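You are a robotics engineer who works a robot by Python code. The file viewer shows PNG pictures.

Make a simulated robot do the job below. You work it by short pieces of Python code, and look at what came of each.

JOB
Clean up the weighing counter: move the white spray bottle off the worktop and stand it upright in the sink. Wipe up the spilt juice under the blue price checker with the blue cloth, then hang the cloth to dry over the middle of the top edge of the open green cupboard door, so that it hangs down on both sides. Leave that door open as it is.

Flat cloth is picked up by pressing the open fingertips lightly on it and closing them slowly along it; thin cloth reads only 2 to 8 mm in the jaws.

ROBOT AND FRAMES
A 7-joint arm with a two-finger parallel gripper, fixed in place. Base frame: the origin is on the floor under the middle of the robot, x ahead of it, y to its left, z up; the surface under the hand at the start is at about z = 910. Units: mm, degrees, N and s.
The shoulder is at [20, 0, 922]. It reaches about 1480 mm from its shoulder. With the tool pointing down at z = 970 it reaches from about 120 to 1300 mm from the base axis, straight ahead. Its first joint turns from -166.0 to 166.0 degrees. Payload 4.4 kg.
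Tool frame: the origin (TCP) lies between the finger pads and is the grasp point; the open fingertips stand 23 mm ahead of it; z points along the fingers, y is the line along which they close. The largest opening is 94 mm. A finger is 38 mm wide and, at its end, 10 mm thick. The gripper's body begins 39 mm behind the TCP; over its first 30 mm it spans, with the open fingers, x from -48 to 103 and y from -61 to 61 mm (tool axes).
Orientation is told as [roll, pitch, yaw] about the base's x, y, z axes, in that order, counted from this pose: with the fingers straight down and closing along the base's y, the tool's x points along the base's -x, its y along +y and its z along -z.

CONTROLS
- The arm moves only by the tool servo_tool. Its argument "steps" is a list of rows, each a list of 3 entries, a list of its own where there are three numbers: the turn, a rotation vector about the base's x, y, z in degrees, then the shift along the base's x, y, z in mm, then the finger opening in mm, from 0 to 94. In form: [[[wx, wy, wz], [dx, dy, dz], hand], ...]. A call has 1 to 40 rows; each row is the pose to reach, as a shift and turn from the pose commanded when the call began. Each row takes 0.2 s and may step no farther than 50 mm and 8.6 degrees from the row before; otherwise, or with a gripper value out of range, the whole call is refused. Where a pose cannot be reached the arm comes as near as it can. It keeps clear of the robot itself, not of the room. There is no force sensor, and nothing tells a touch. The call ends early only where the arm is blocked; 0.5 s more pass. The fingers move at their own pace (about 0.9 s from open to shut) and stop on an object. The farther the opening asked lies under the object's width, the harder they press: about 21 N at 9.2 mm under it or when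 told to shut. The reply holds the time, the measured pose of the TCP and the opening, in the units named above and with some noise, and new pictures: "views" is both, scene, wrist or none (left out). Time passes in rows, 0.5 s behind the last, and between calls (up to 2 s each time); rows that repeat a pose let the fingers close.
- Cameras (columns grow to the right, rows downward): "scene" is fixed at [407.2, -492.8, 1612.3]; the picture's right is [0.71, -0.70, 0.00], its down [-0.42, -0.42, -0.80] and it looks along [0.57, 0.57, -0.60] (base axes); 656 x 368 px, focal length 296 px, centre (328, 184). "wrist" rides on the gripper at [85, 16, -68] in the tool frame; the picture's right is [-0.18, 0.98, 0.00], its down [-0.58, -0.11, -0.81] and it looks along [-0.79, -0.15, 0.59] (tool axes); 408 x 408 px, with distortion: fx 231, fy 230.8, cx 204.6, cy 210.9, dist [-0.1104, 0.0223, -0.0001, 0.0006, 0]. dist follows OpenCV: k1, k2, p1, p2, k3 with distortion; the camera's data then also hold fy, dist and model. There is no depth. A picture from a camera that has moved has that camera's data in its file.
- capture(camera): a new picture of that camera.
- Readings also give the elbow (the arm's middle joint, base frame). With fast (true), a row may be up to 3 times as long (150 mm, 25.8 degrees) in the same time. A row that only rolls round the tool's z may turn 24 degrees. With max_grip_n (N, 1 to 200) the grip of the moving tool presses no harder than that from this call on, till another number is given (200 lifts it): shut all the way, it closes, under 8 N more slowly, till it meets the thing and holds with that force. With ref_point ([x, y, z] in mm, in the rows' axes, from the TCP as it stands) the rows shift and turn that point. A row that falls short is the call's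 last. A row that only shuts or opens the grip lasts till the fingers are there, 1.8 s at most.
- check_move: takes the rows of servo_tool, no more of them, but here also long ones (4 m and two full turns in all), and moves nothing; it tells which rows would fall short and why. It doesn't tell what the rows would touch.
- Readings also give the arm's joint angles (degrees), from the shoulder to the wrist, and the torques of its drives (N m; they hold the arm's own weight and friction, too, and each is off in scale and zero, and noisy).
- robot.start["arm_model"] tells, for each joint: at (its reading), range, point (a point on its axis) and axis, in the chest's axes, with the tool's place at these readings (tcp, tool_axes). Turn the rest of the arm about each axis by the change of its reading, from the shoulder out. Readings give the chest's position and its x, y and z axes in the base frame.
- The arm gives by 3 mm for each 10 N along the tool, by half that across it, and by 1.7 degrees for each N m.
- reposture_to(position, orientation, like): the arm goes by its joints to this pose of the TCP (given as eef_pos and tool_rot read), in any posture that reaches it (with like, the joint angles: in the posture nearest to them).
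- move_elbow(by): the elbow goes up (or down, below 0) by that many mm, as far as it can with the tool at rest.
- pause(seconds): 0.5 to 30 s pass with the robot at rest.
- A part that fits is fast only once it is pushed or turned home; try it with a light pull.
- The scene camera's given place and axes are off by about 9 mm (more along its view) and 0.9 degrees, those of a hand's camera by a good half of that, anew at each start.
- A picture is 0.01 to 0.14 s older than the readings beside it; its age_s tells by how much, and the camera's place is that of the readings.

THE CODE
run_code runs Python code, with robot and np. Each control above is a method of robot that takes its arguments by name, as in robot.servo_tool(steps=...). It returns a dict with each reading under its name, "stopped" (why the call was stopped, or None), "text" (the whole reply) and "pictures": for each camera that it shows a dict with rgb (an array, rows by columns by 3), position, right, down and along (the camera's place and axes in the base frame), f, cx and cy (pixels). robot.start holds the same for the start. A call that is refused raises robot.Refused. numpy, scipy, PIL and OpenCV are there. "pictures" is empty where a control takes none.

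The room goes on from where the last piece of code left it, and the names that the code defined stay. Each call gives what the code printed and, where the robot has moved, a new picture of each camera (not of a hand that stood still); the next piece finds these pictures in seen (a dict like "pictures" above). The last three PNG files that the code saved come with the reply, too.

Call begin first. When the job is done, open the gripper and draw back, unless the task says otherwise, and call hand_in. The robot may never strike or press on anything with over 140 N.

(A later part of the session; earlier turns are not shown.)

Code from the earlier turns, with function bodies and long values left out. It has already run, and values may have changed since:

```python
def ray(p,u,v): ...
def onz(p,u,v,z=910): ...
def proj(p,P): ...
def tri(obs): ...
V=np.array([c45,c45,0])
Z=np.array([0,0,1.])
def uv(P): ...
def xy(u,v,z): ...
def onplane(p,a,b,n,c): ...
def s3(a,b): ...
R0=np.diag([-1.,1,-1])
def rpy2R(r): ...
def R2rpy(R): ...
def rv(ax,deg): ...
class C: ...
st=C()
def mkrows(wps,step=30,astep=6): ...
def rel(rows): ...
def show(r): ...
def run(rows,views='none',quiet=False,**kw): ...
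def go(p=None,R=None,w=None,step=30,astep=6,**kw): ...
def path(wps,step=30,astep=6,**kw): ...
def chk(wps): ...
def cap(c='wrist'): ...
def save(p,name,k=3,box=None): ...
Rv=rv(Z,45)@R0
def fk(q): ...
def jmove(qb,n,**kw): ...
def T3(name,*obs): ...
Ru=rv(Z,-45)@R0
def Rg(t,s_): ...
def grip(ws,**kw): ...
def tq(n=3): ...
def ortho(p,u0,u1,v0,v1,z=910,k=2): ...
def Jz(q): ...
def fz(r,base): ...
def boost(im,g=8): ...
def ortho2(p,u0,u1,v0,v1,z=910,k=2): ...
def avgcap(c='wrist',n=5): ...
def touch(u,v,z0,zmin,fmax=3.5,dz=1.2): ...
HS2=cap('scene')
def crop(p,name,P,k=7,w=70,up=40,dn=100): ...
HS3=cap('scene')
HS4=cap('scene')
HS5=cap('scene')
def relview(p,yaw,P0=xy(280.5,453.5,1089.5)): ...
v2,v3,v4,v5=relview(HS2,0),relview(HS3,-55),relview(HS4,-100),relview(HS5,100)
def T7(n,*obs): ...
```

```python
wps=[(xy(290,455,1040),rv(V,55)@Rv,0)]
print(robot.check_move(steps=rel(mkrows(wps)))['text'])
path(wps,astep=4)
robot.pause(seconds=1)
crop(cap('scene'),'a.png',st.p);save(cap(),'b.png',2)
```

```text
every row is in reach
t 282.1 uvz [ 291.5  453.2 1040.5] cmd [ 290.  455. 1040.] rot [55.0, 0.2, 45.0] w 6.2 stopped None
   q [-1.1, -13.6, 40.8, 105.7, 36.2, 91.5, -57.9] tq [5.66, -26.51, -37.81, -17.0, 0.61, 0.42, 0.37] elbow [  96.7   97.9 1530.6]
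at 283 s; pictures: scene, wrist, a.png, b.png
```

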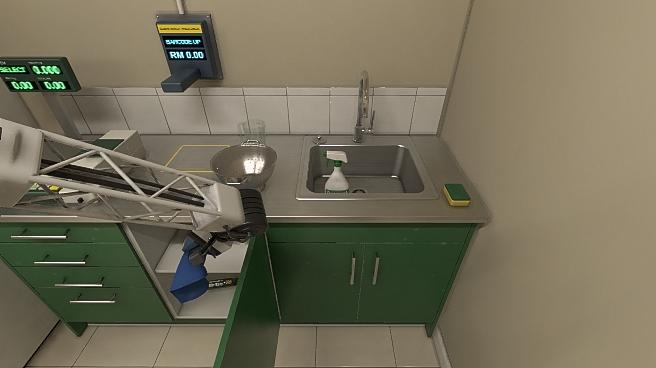

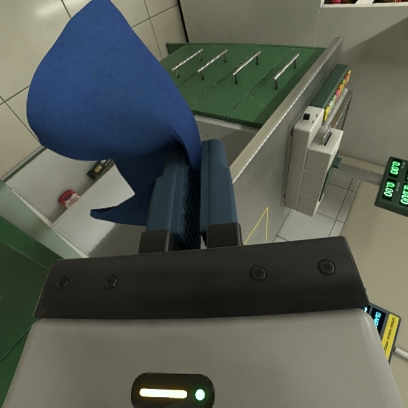

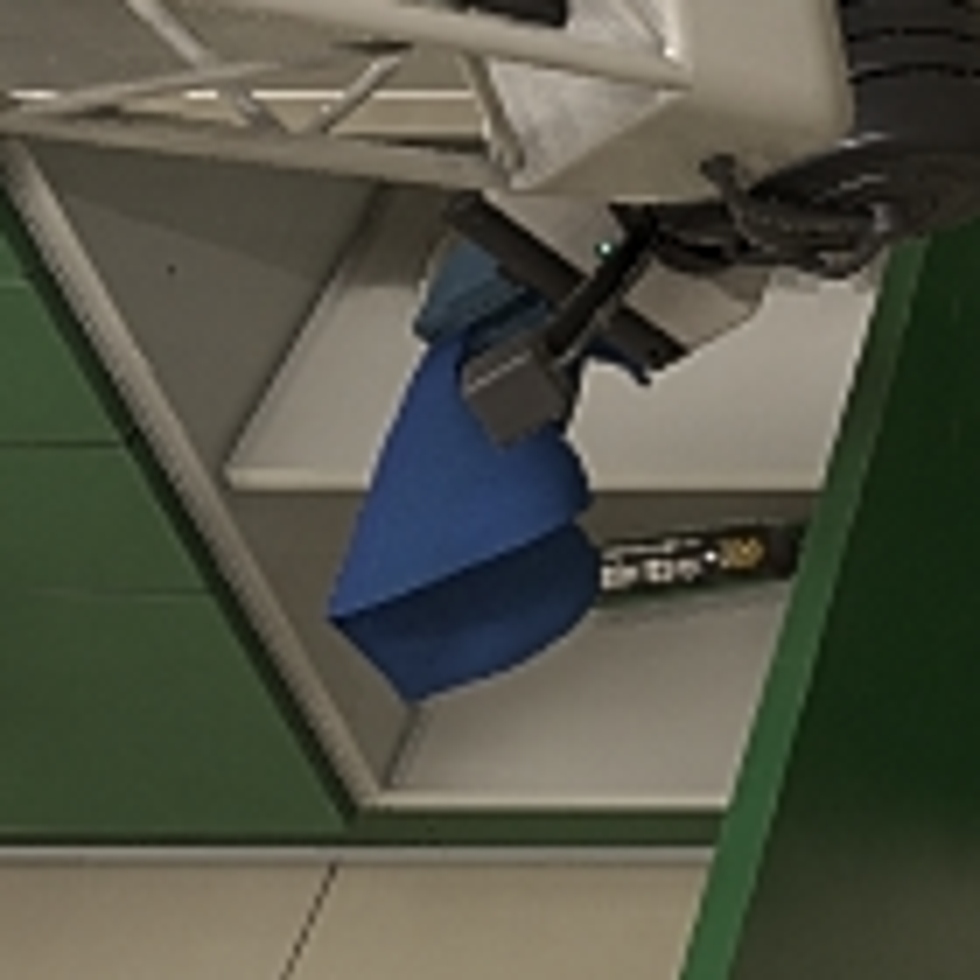

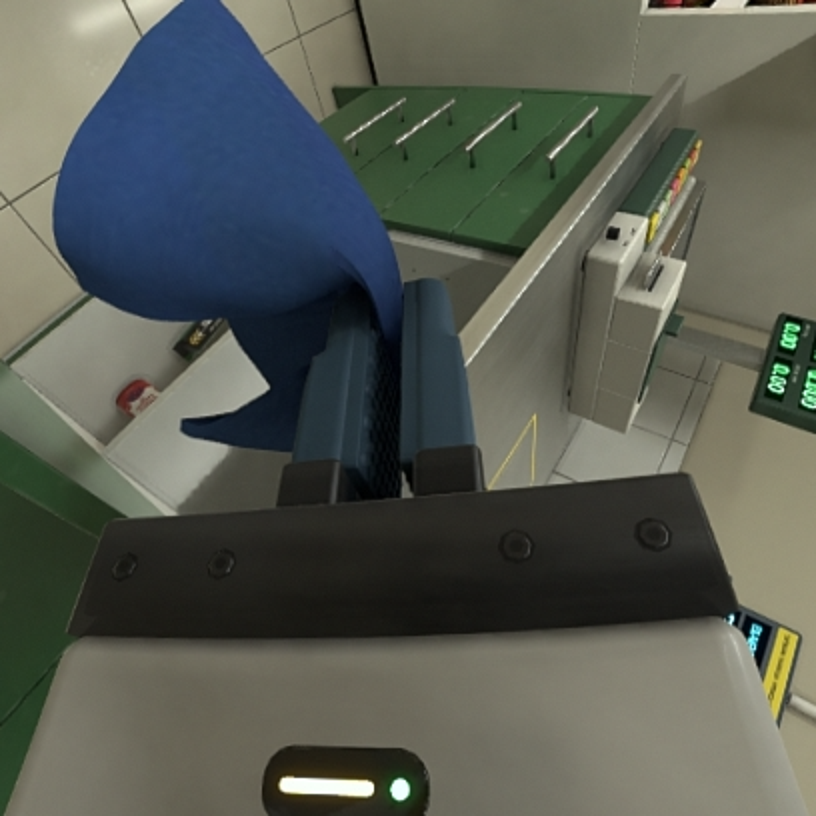

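```python
path([(xy(290,463,1010),Rv,0),(xy(305,463,962),Rv,0)],astep=4,step=10,quiet=True)
robot.pause(seconds=.5)
CP=xy(370,455,900)
go(xy(365,463,962),step=5,quiet=True)
crop(cap('scene'),'a.png',CP,up=60,dn=80)
go(xy(400,463,960),step=4)
crop(cap('scene'),'b.png',CP,up=60,dn=80);save(cap(),'c.png',2)
```

```text
t 293.7 uvz [400.5 461.  959.4] cmd [400. 463. 960.] rot [0.1, 0.0, 44.9] w 6.1 stopped None
   q [-4.2, -17.2, 44.6, 105.3, 0.2, 47.5, -40.8] tq [3.56, -25.23, -39.54, -18.6, 0.01, -0.08, 0.11] elbow [  75.2   89.7 1525.4]
at 294 s; pictures: scene, wrist, a.png, b.png, c.png
```

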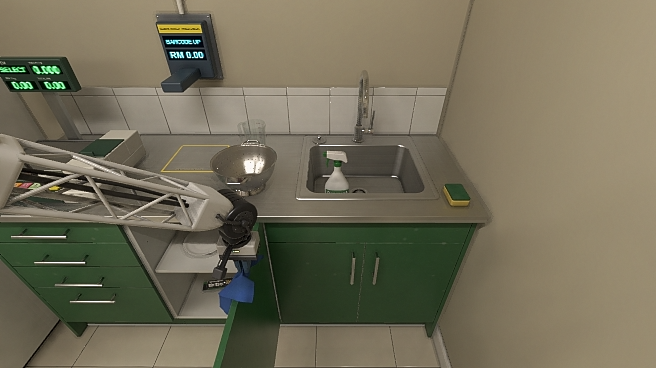

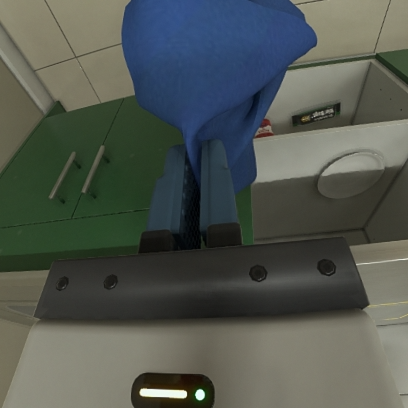

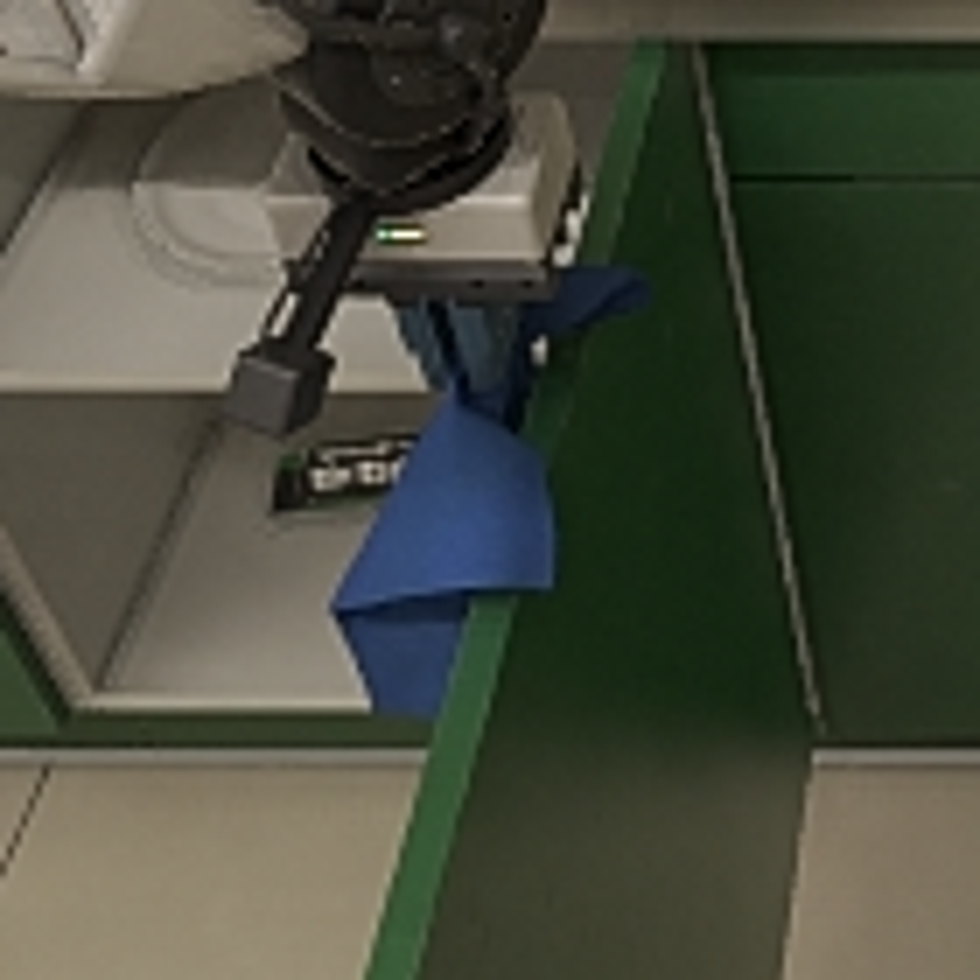

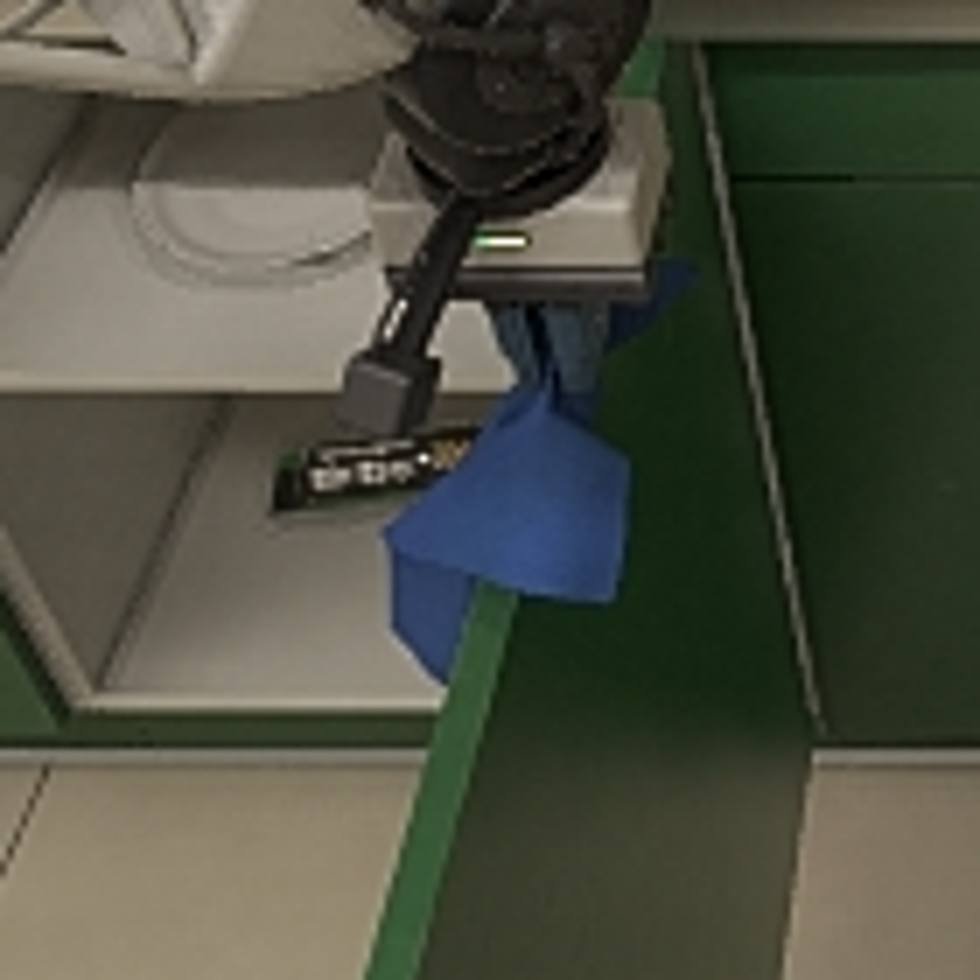

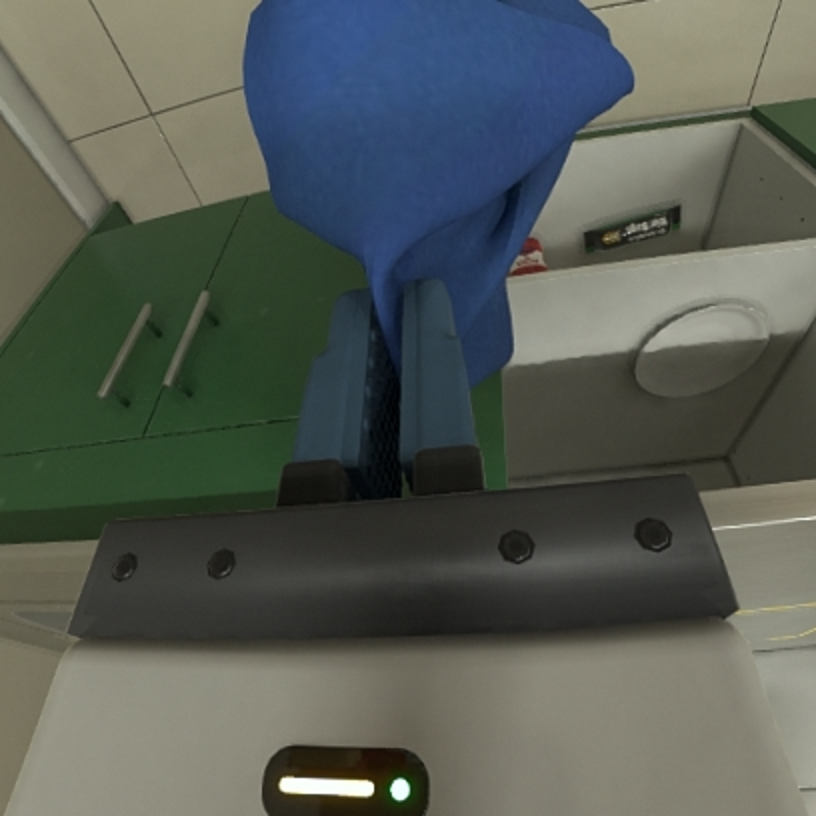

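```python
go(xy(400,463,932),step=3,quiet=True)
crop(cap('scene'),'a.png',CP,up=60,dn=80)
go(xy(406,463,910),step=3)
crop(cap('scene'),'b.png',CP,up=60,dn=80);save(cap(),'c.png',2)
```

```text
t 298.7 uvz [405.8 460.3 908.2] cmd [406. 463. 910.] rot [0.1, 0.0, 44.9] w 6.1 stopped None
   q [-3.7, -15.7, 48.2, 104.1, 0.2, 43.4, -41.3] tq [5.4, -26.27, -40.44, -17.41, 0.05, -0.07, 0.31] elbow [  98.5  114.5 1506. ]
at 299 s; pictures: scene, wrist, a.png, b.png, c.png
```

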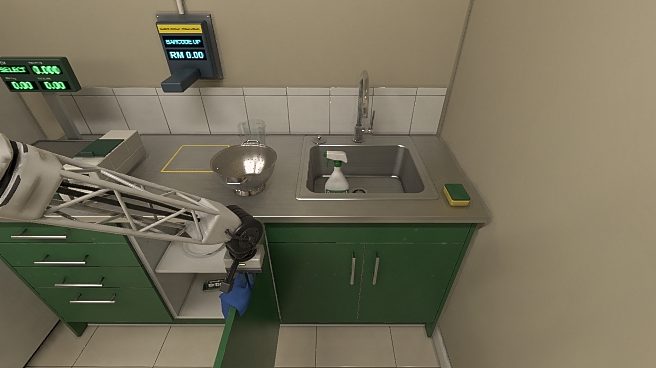

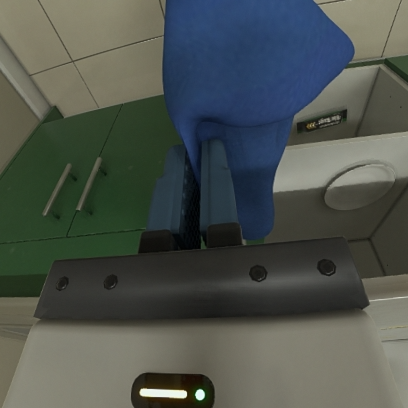

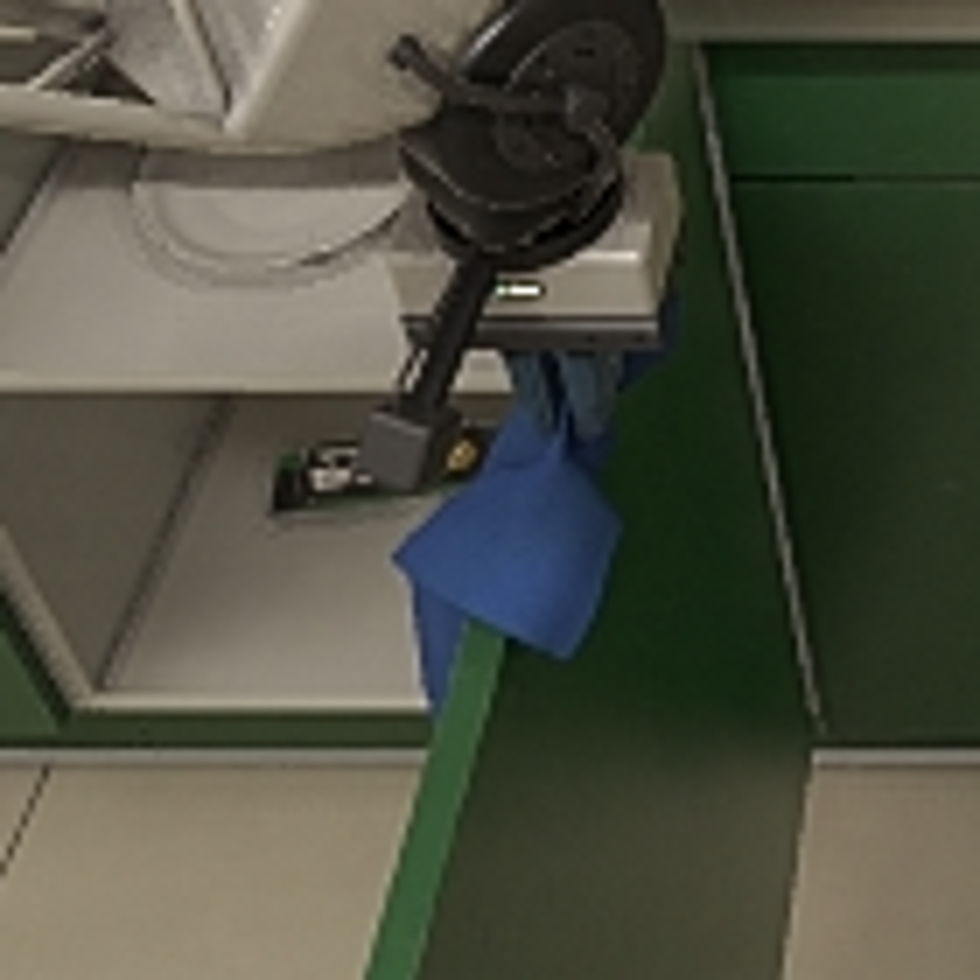

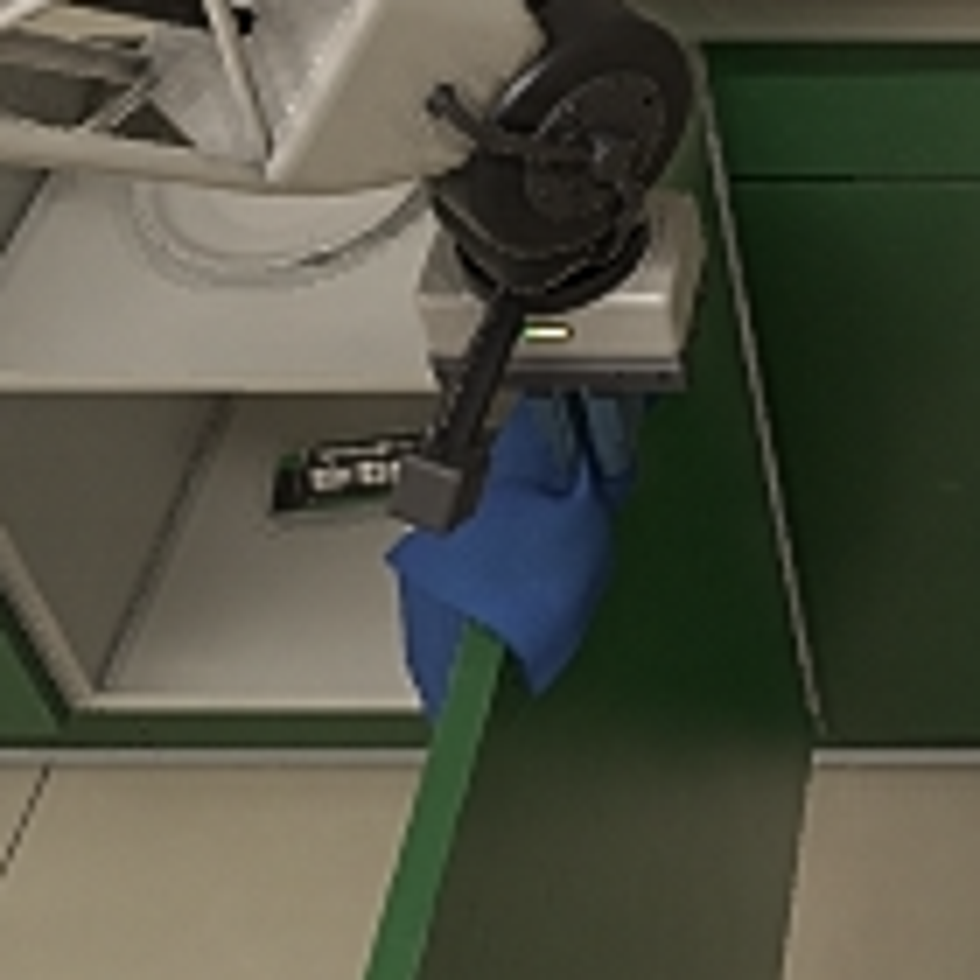

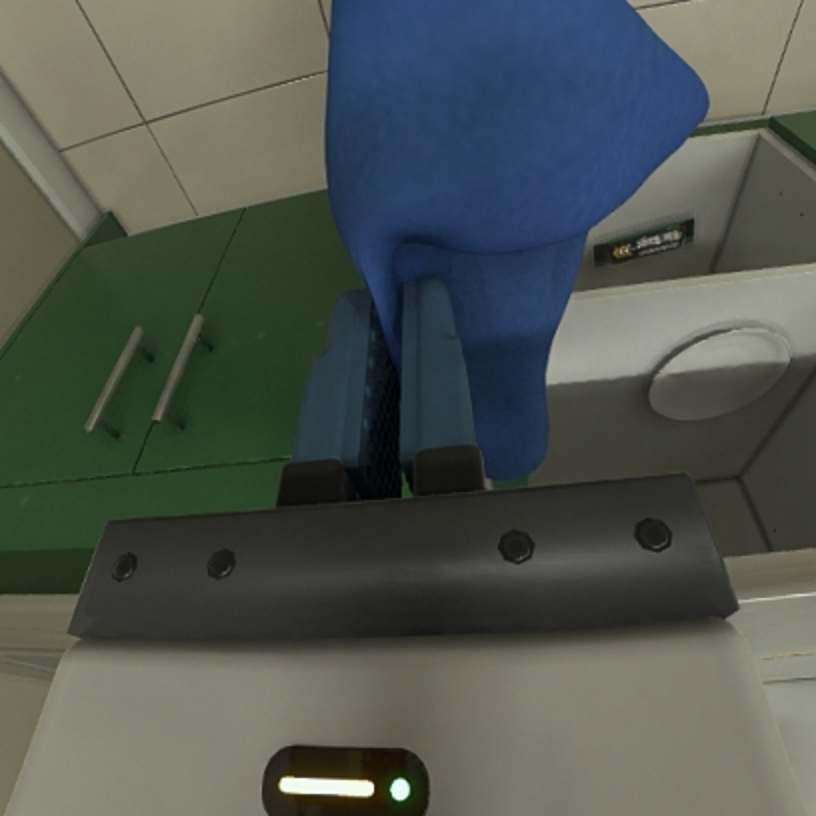

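```python
Sx=cap('scene');c=proj(Sx,CP).astype(int);ox,oy=c[0]-70,c[1]-60
def px7(a,b): return ox+a/7-.43,oy+b/7-.43
print('edge on top',uv(onz(Sx,*px7(488,630),874)))
for vv in (360,375,390): print(vv,'corner',uv(onplane(Sx,*px7(538,693),V,vv)),'kink',uv(onplane(Sx,*px7(390,555),V,vv+20)),'low',uv(onplane(Sx,*px7(430,720),V,vv+20)))
Wx=cap();print('far end',uv(onz(Wx,510/2,478/2,875)))
go(xy(426,463,900),step=2.5)
crop(cap('scene'),'b.png',CP,up=60,dn=80);save(cap(),'c.png',2)
```

```text
edge on top [380.5 380.7 874. ]
360 corner [403.2 360.  865.9] kink [354.2 380.  924.7] low [345.1 380.  809.9]
375 corner [394.9 375.  839.3] kink [344.6 395.  901.2] low [335.2 395.  782.6]
390 corner [386.6 390.  812.7] kink [335.  410.  877.8] low [325.3 410.  755.3]
far end [378.9 564.2 875. ]
t 300.8 uvz [426.3 459.3 899.7] cmd [426. 463. 900.] rot [0.1, 0.0, 44.9] w 6.1 stopped None
   q [-2.3, -14.1, 48.5, 102.9, 0.2, 42.9, -42.7] tq [4.68, -29.24, -38.5, -16.39, 0.15, -0.2, 0.19] elbow [ 113.6  122.3 1501. ]
at 301 s; pictures: scene, wrist, b.png, c.png
```

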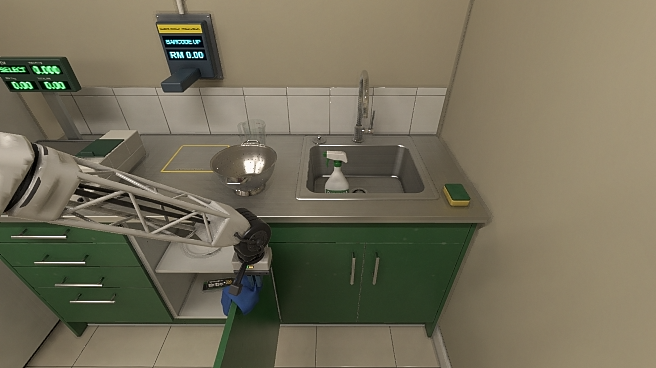

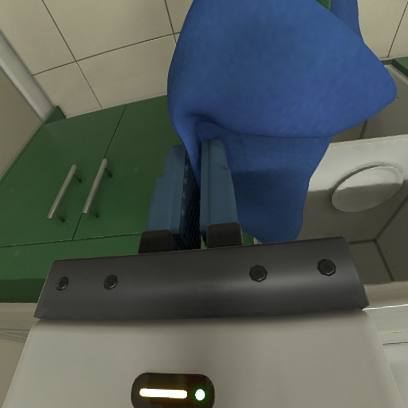

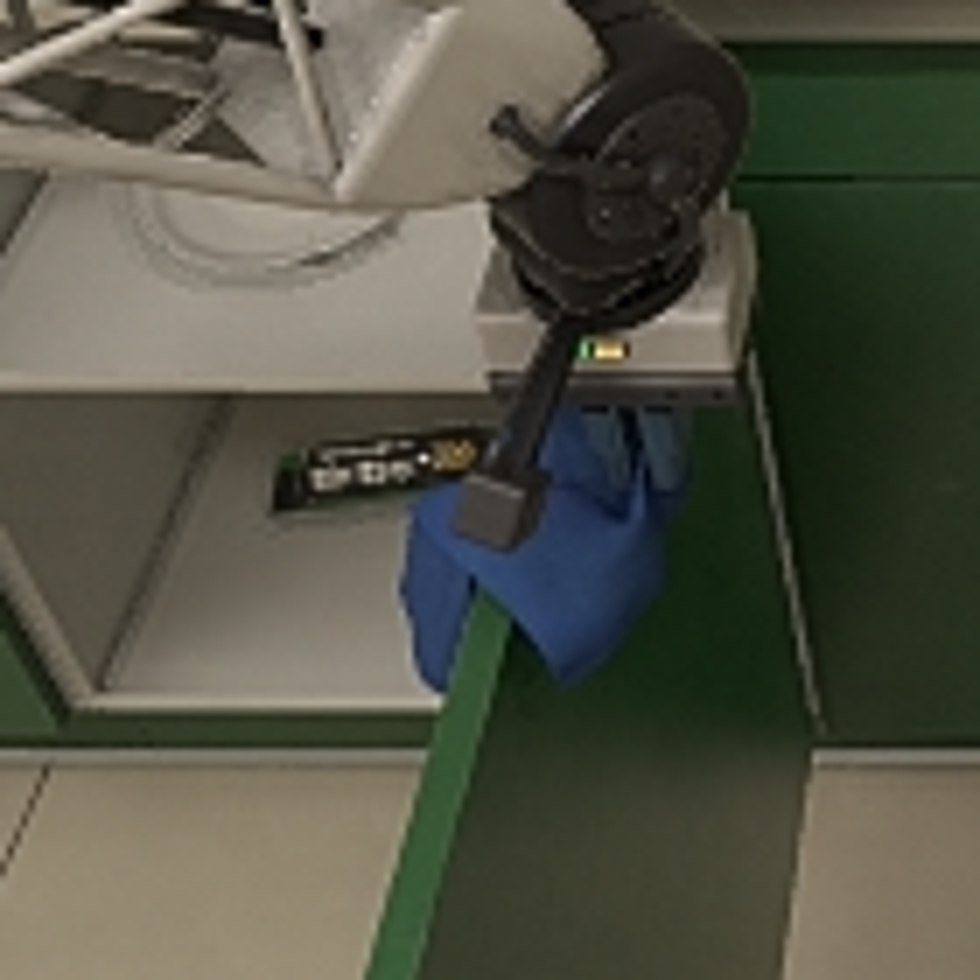

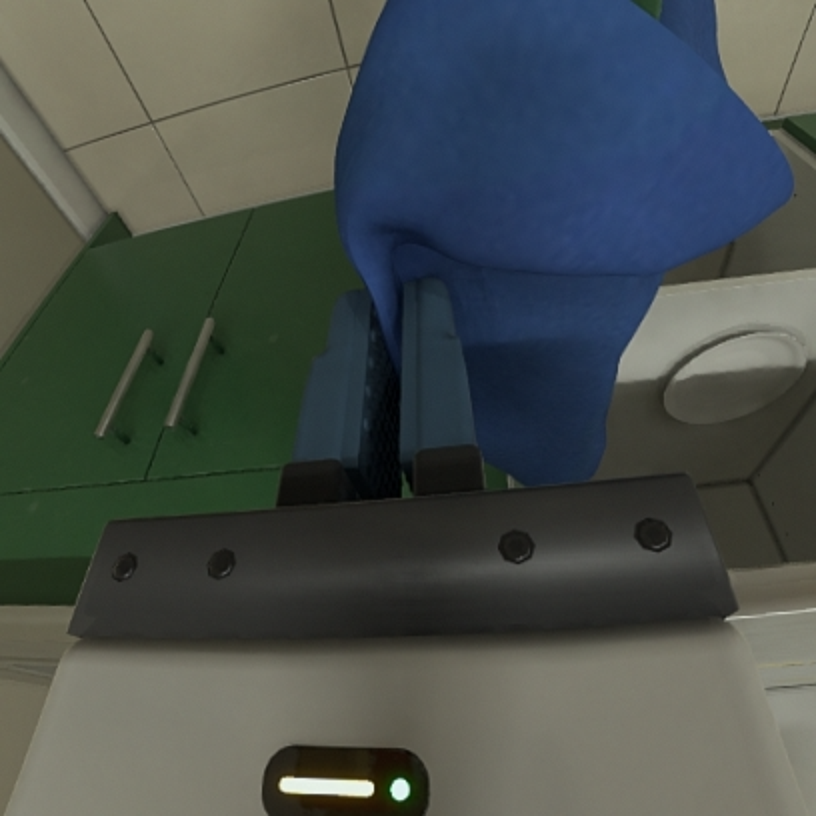

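```python
go(xy(432,458,898),step=2.5,quiet=True)
rows=[(xy(432+max(0,w-6)/2,458,898),Rv,w) for w in (4,8,12,16,20,25,30,36,42,48)]
run(rows)
robot.pause(seconds=1.5)
crop(cap('scene'),'b.png',CP,up=60,dn=80);save(cap(),'c.png',2)
```

```text
t 304.4 uvz [453.8 455.  898.5] cmd [453. 458. 898.] rot [0.0, 0.1, 44.9] w 48.3 stopped None
   q [-0.2, -12.7, 48.3, 101.5, 0.0, 42.9, -44.7] tq [4.04, -29.97, -40.14, -17.95, 0.26, 0.1, 0.27] elbow [ 128.4  129.  1498.4]
at 306 s; pictures: scene, wrist, b.png, c.png
```

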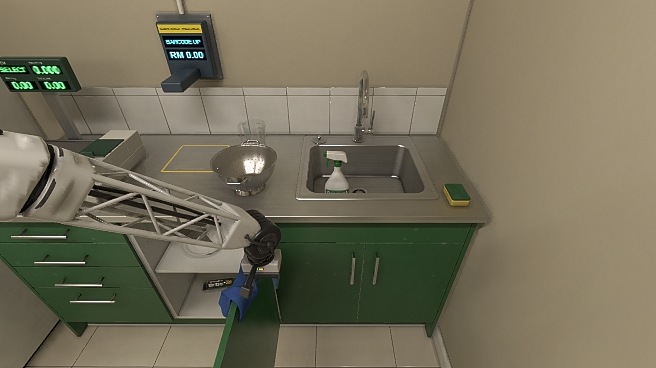

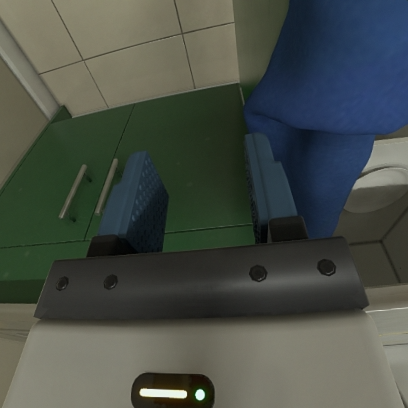

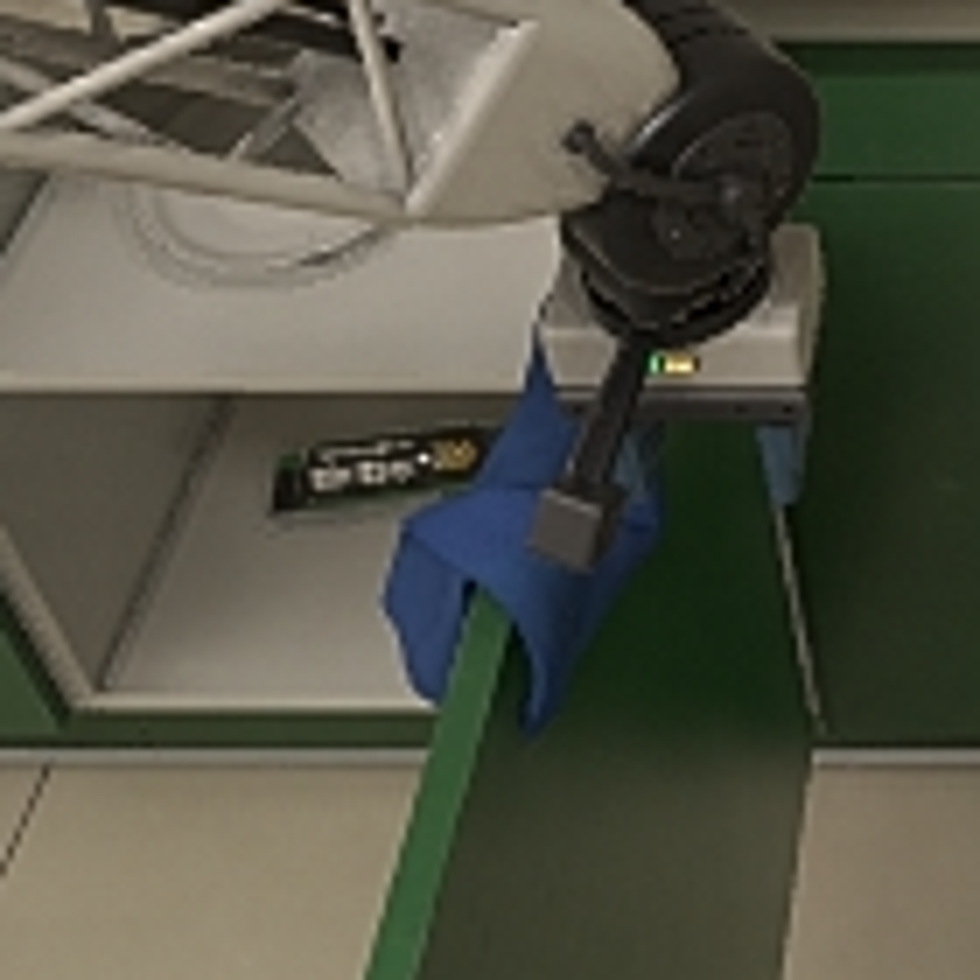

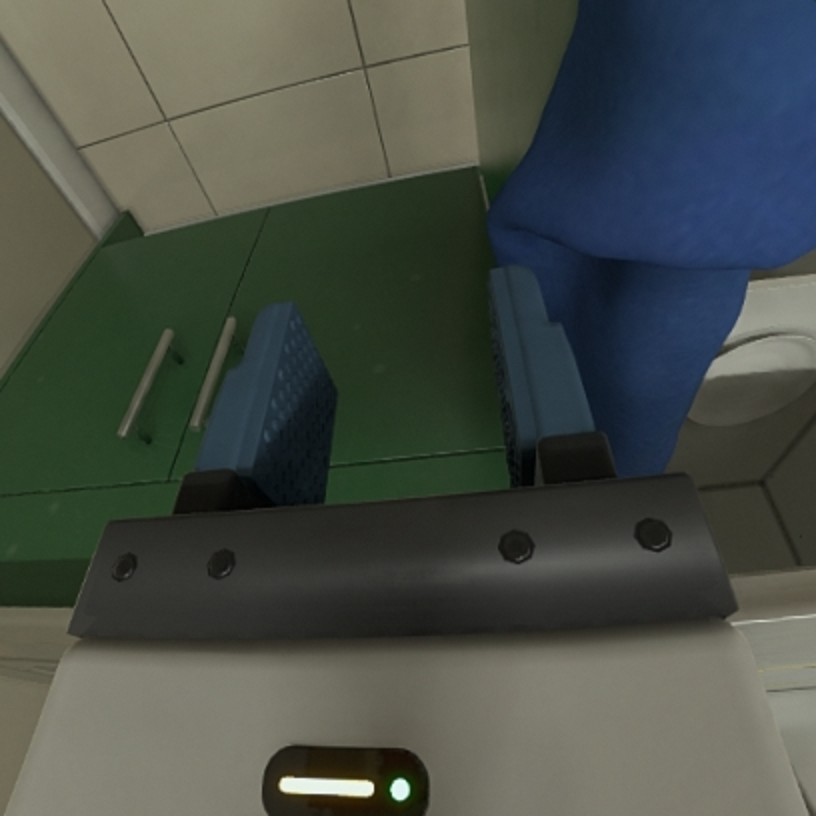

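```python
path([(xy(480,458,925),Rv,48),(xy(490,470,1010),Rv,94)],step=8,quiet=True)
path([(xy(470,500,1010),rv(Z,135)@R0,94)],step=15,astep=7)
K1=cap();save(K1,'a.png',3)
crop(cap('scene'),'b.png',CP,up=60,dn=80)
```

```text
t 312.6 uvz [ 469.7  500.3 1009.4] cmd [ 470.  500. 1010.] rot [0.1, 0.2, 135.1] w 93.9 stopped None
   q [-1.8, -11.9, 41.2, 97.8, -0.2, 53.0, -133.2] tq [5.18, -30.03, -40.82, -19.55, 0.16, -0.08, 0.57] elbow [ 107.   114.2 1525. ]
at 313 s; pictures: scene, wrist, a.png, b.png
```

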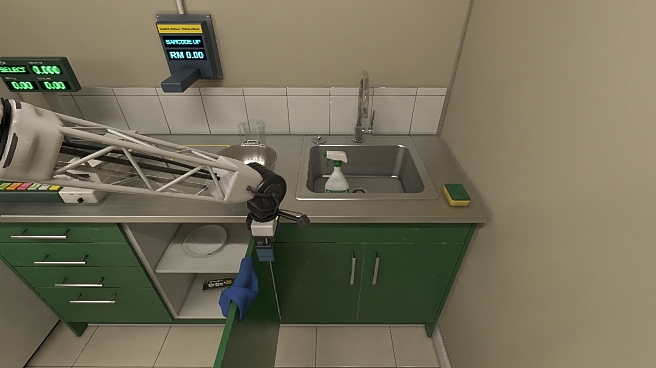

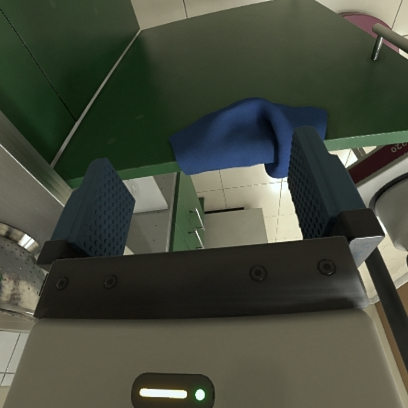

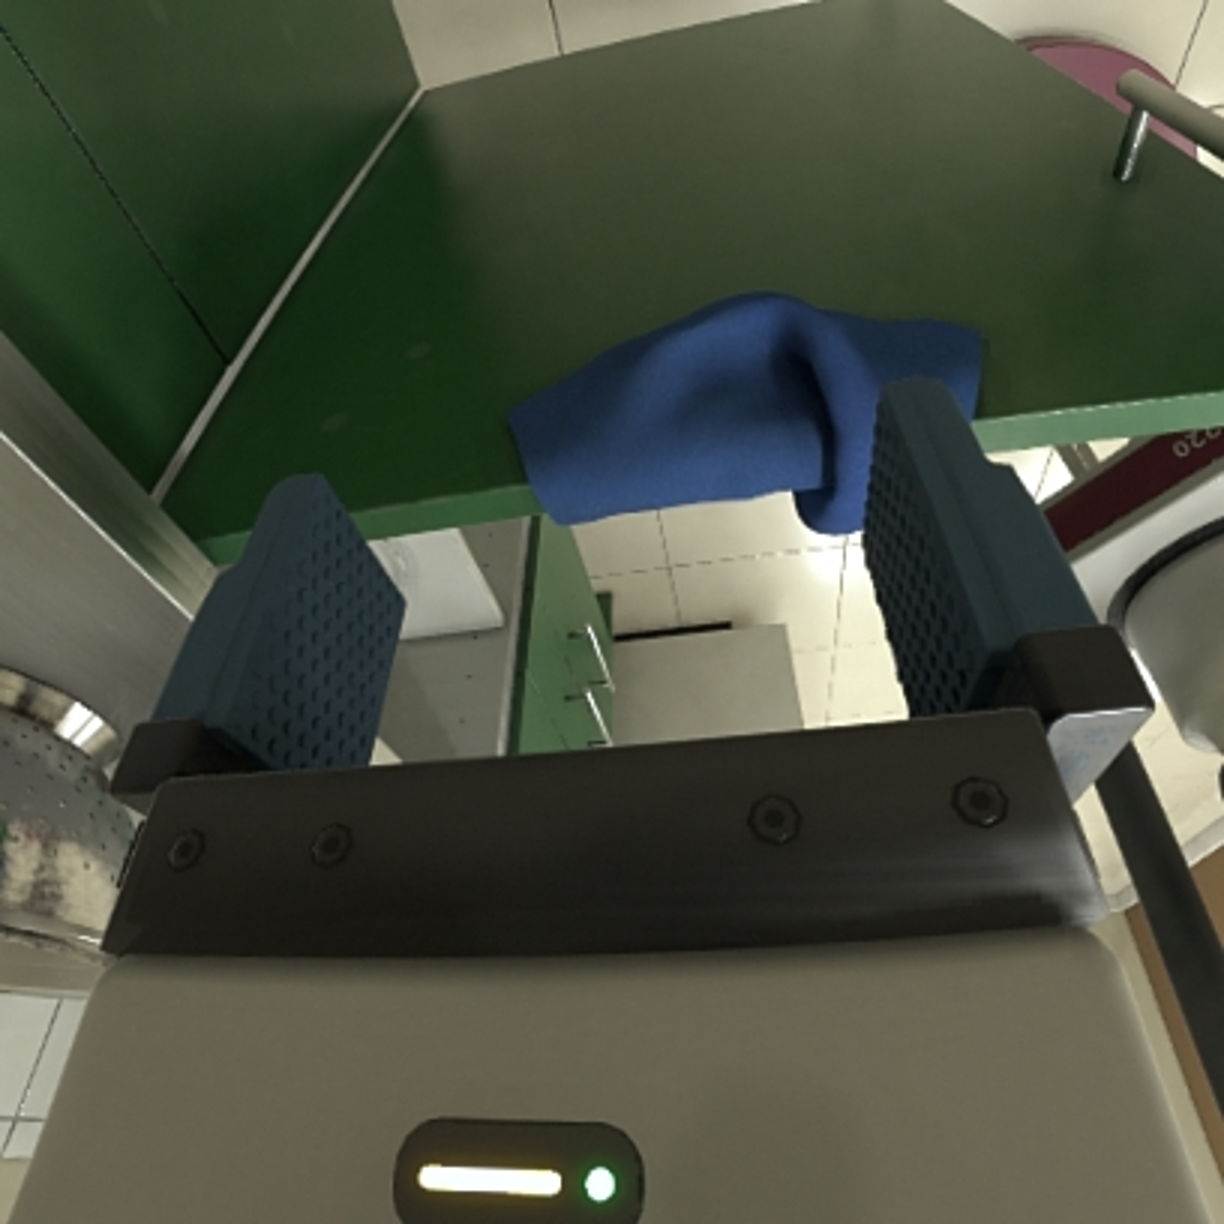

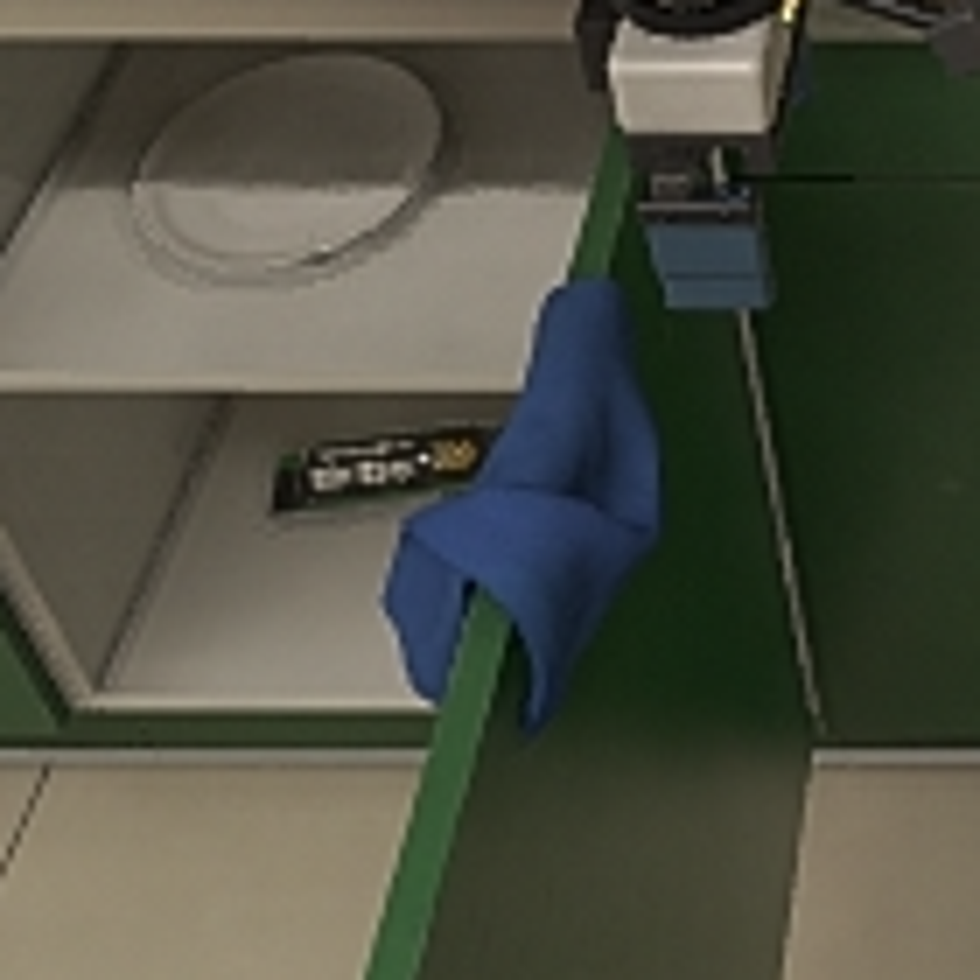

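```python
path([(xy(500,480,900),rv(V,15)@rv(Z,135)@R0,94)],step=12)
K2=cap();save(K2,'a.png',3)
path([(xy(490,480,1030),rv(Z,135)@R0,94),(xy(380,480,1040),Rv,94),(xy(270,480,1030),Ru,94)],step=15,astep=7,quiet=True)
K3=cap();save(K3,'b.png',3)
path([(xy(255,480,900),rv(V,-15)@Ru,94)],step=12)
K4=cap();save(K4,'c.png',3)
```

```text
t 315.0 uvz [499.6 479.  900.6] cmd [500. 480. 900.] rot [-0.1, -15.1, 135.1] w 93.9 stopped None
   q [3.9, -4.3, 45.5, 94.3, 11.9, 56.5, -146.7] tq [4.41, -38.56, -42.34, -15.94, 0.4, 0.2, 0.37] elbow [ 189.   170.5 1484.6]
t 325.0 uvz [254.5 477.4 900.5] cmd [255. 480. 900.] rot [-0.1, -15.0, -45.2] w 93.9 stopped None
   q [-22.2, -25.3, 52.4, 111.4, -22.8, 37.9, 85.1] tq [4.42, -19.45, -36.33, -16.39, 0.37, -0.07, 0.27] elbow [  34.2   64.8 1509.2]
at 325 s; pictures: scene, wrist, a.png, b.png, c.png
```

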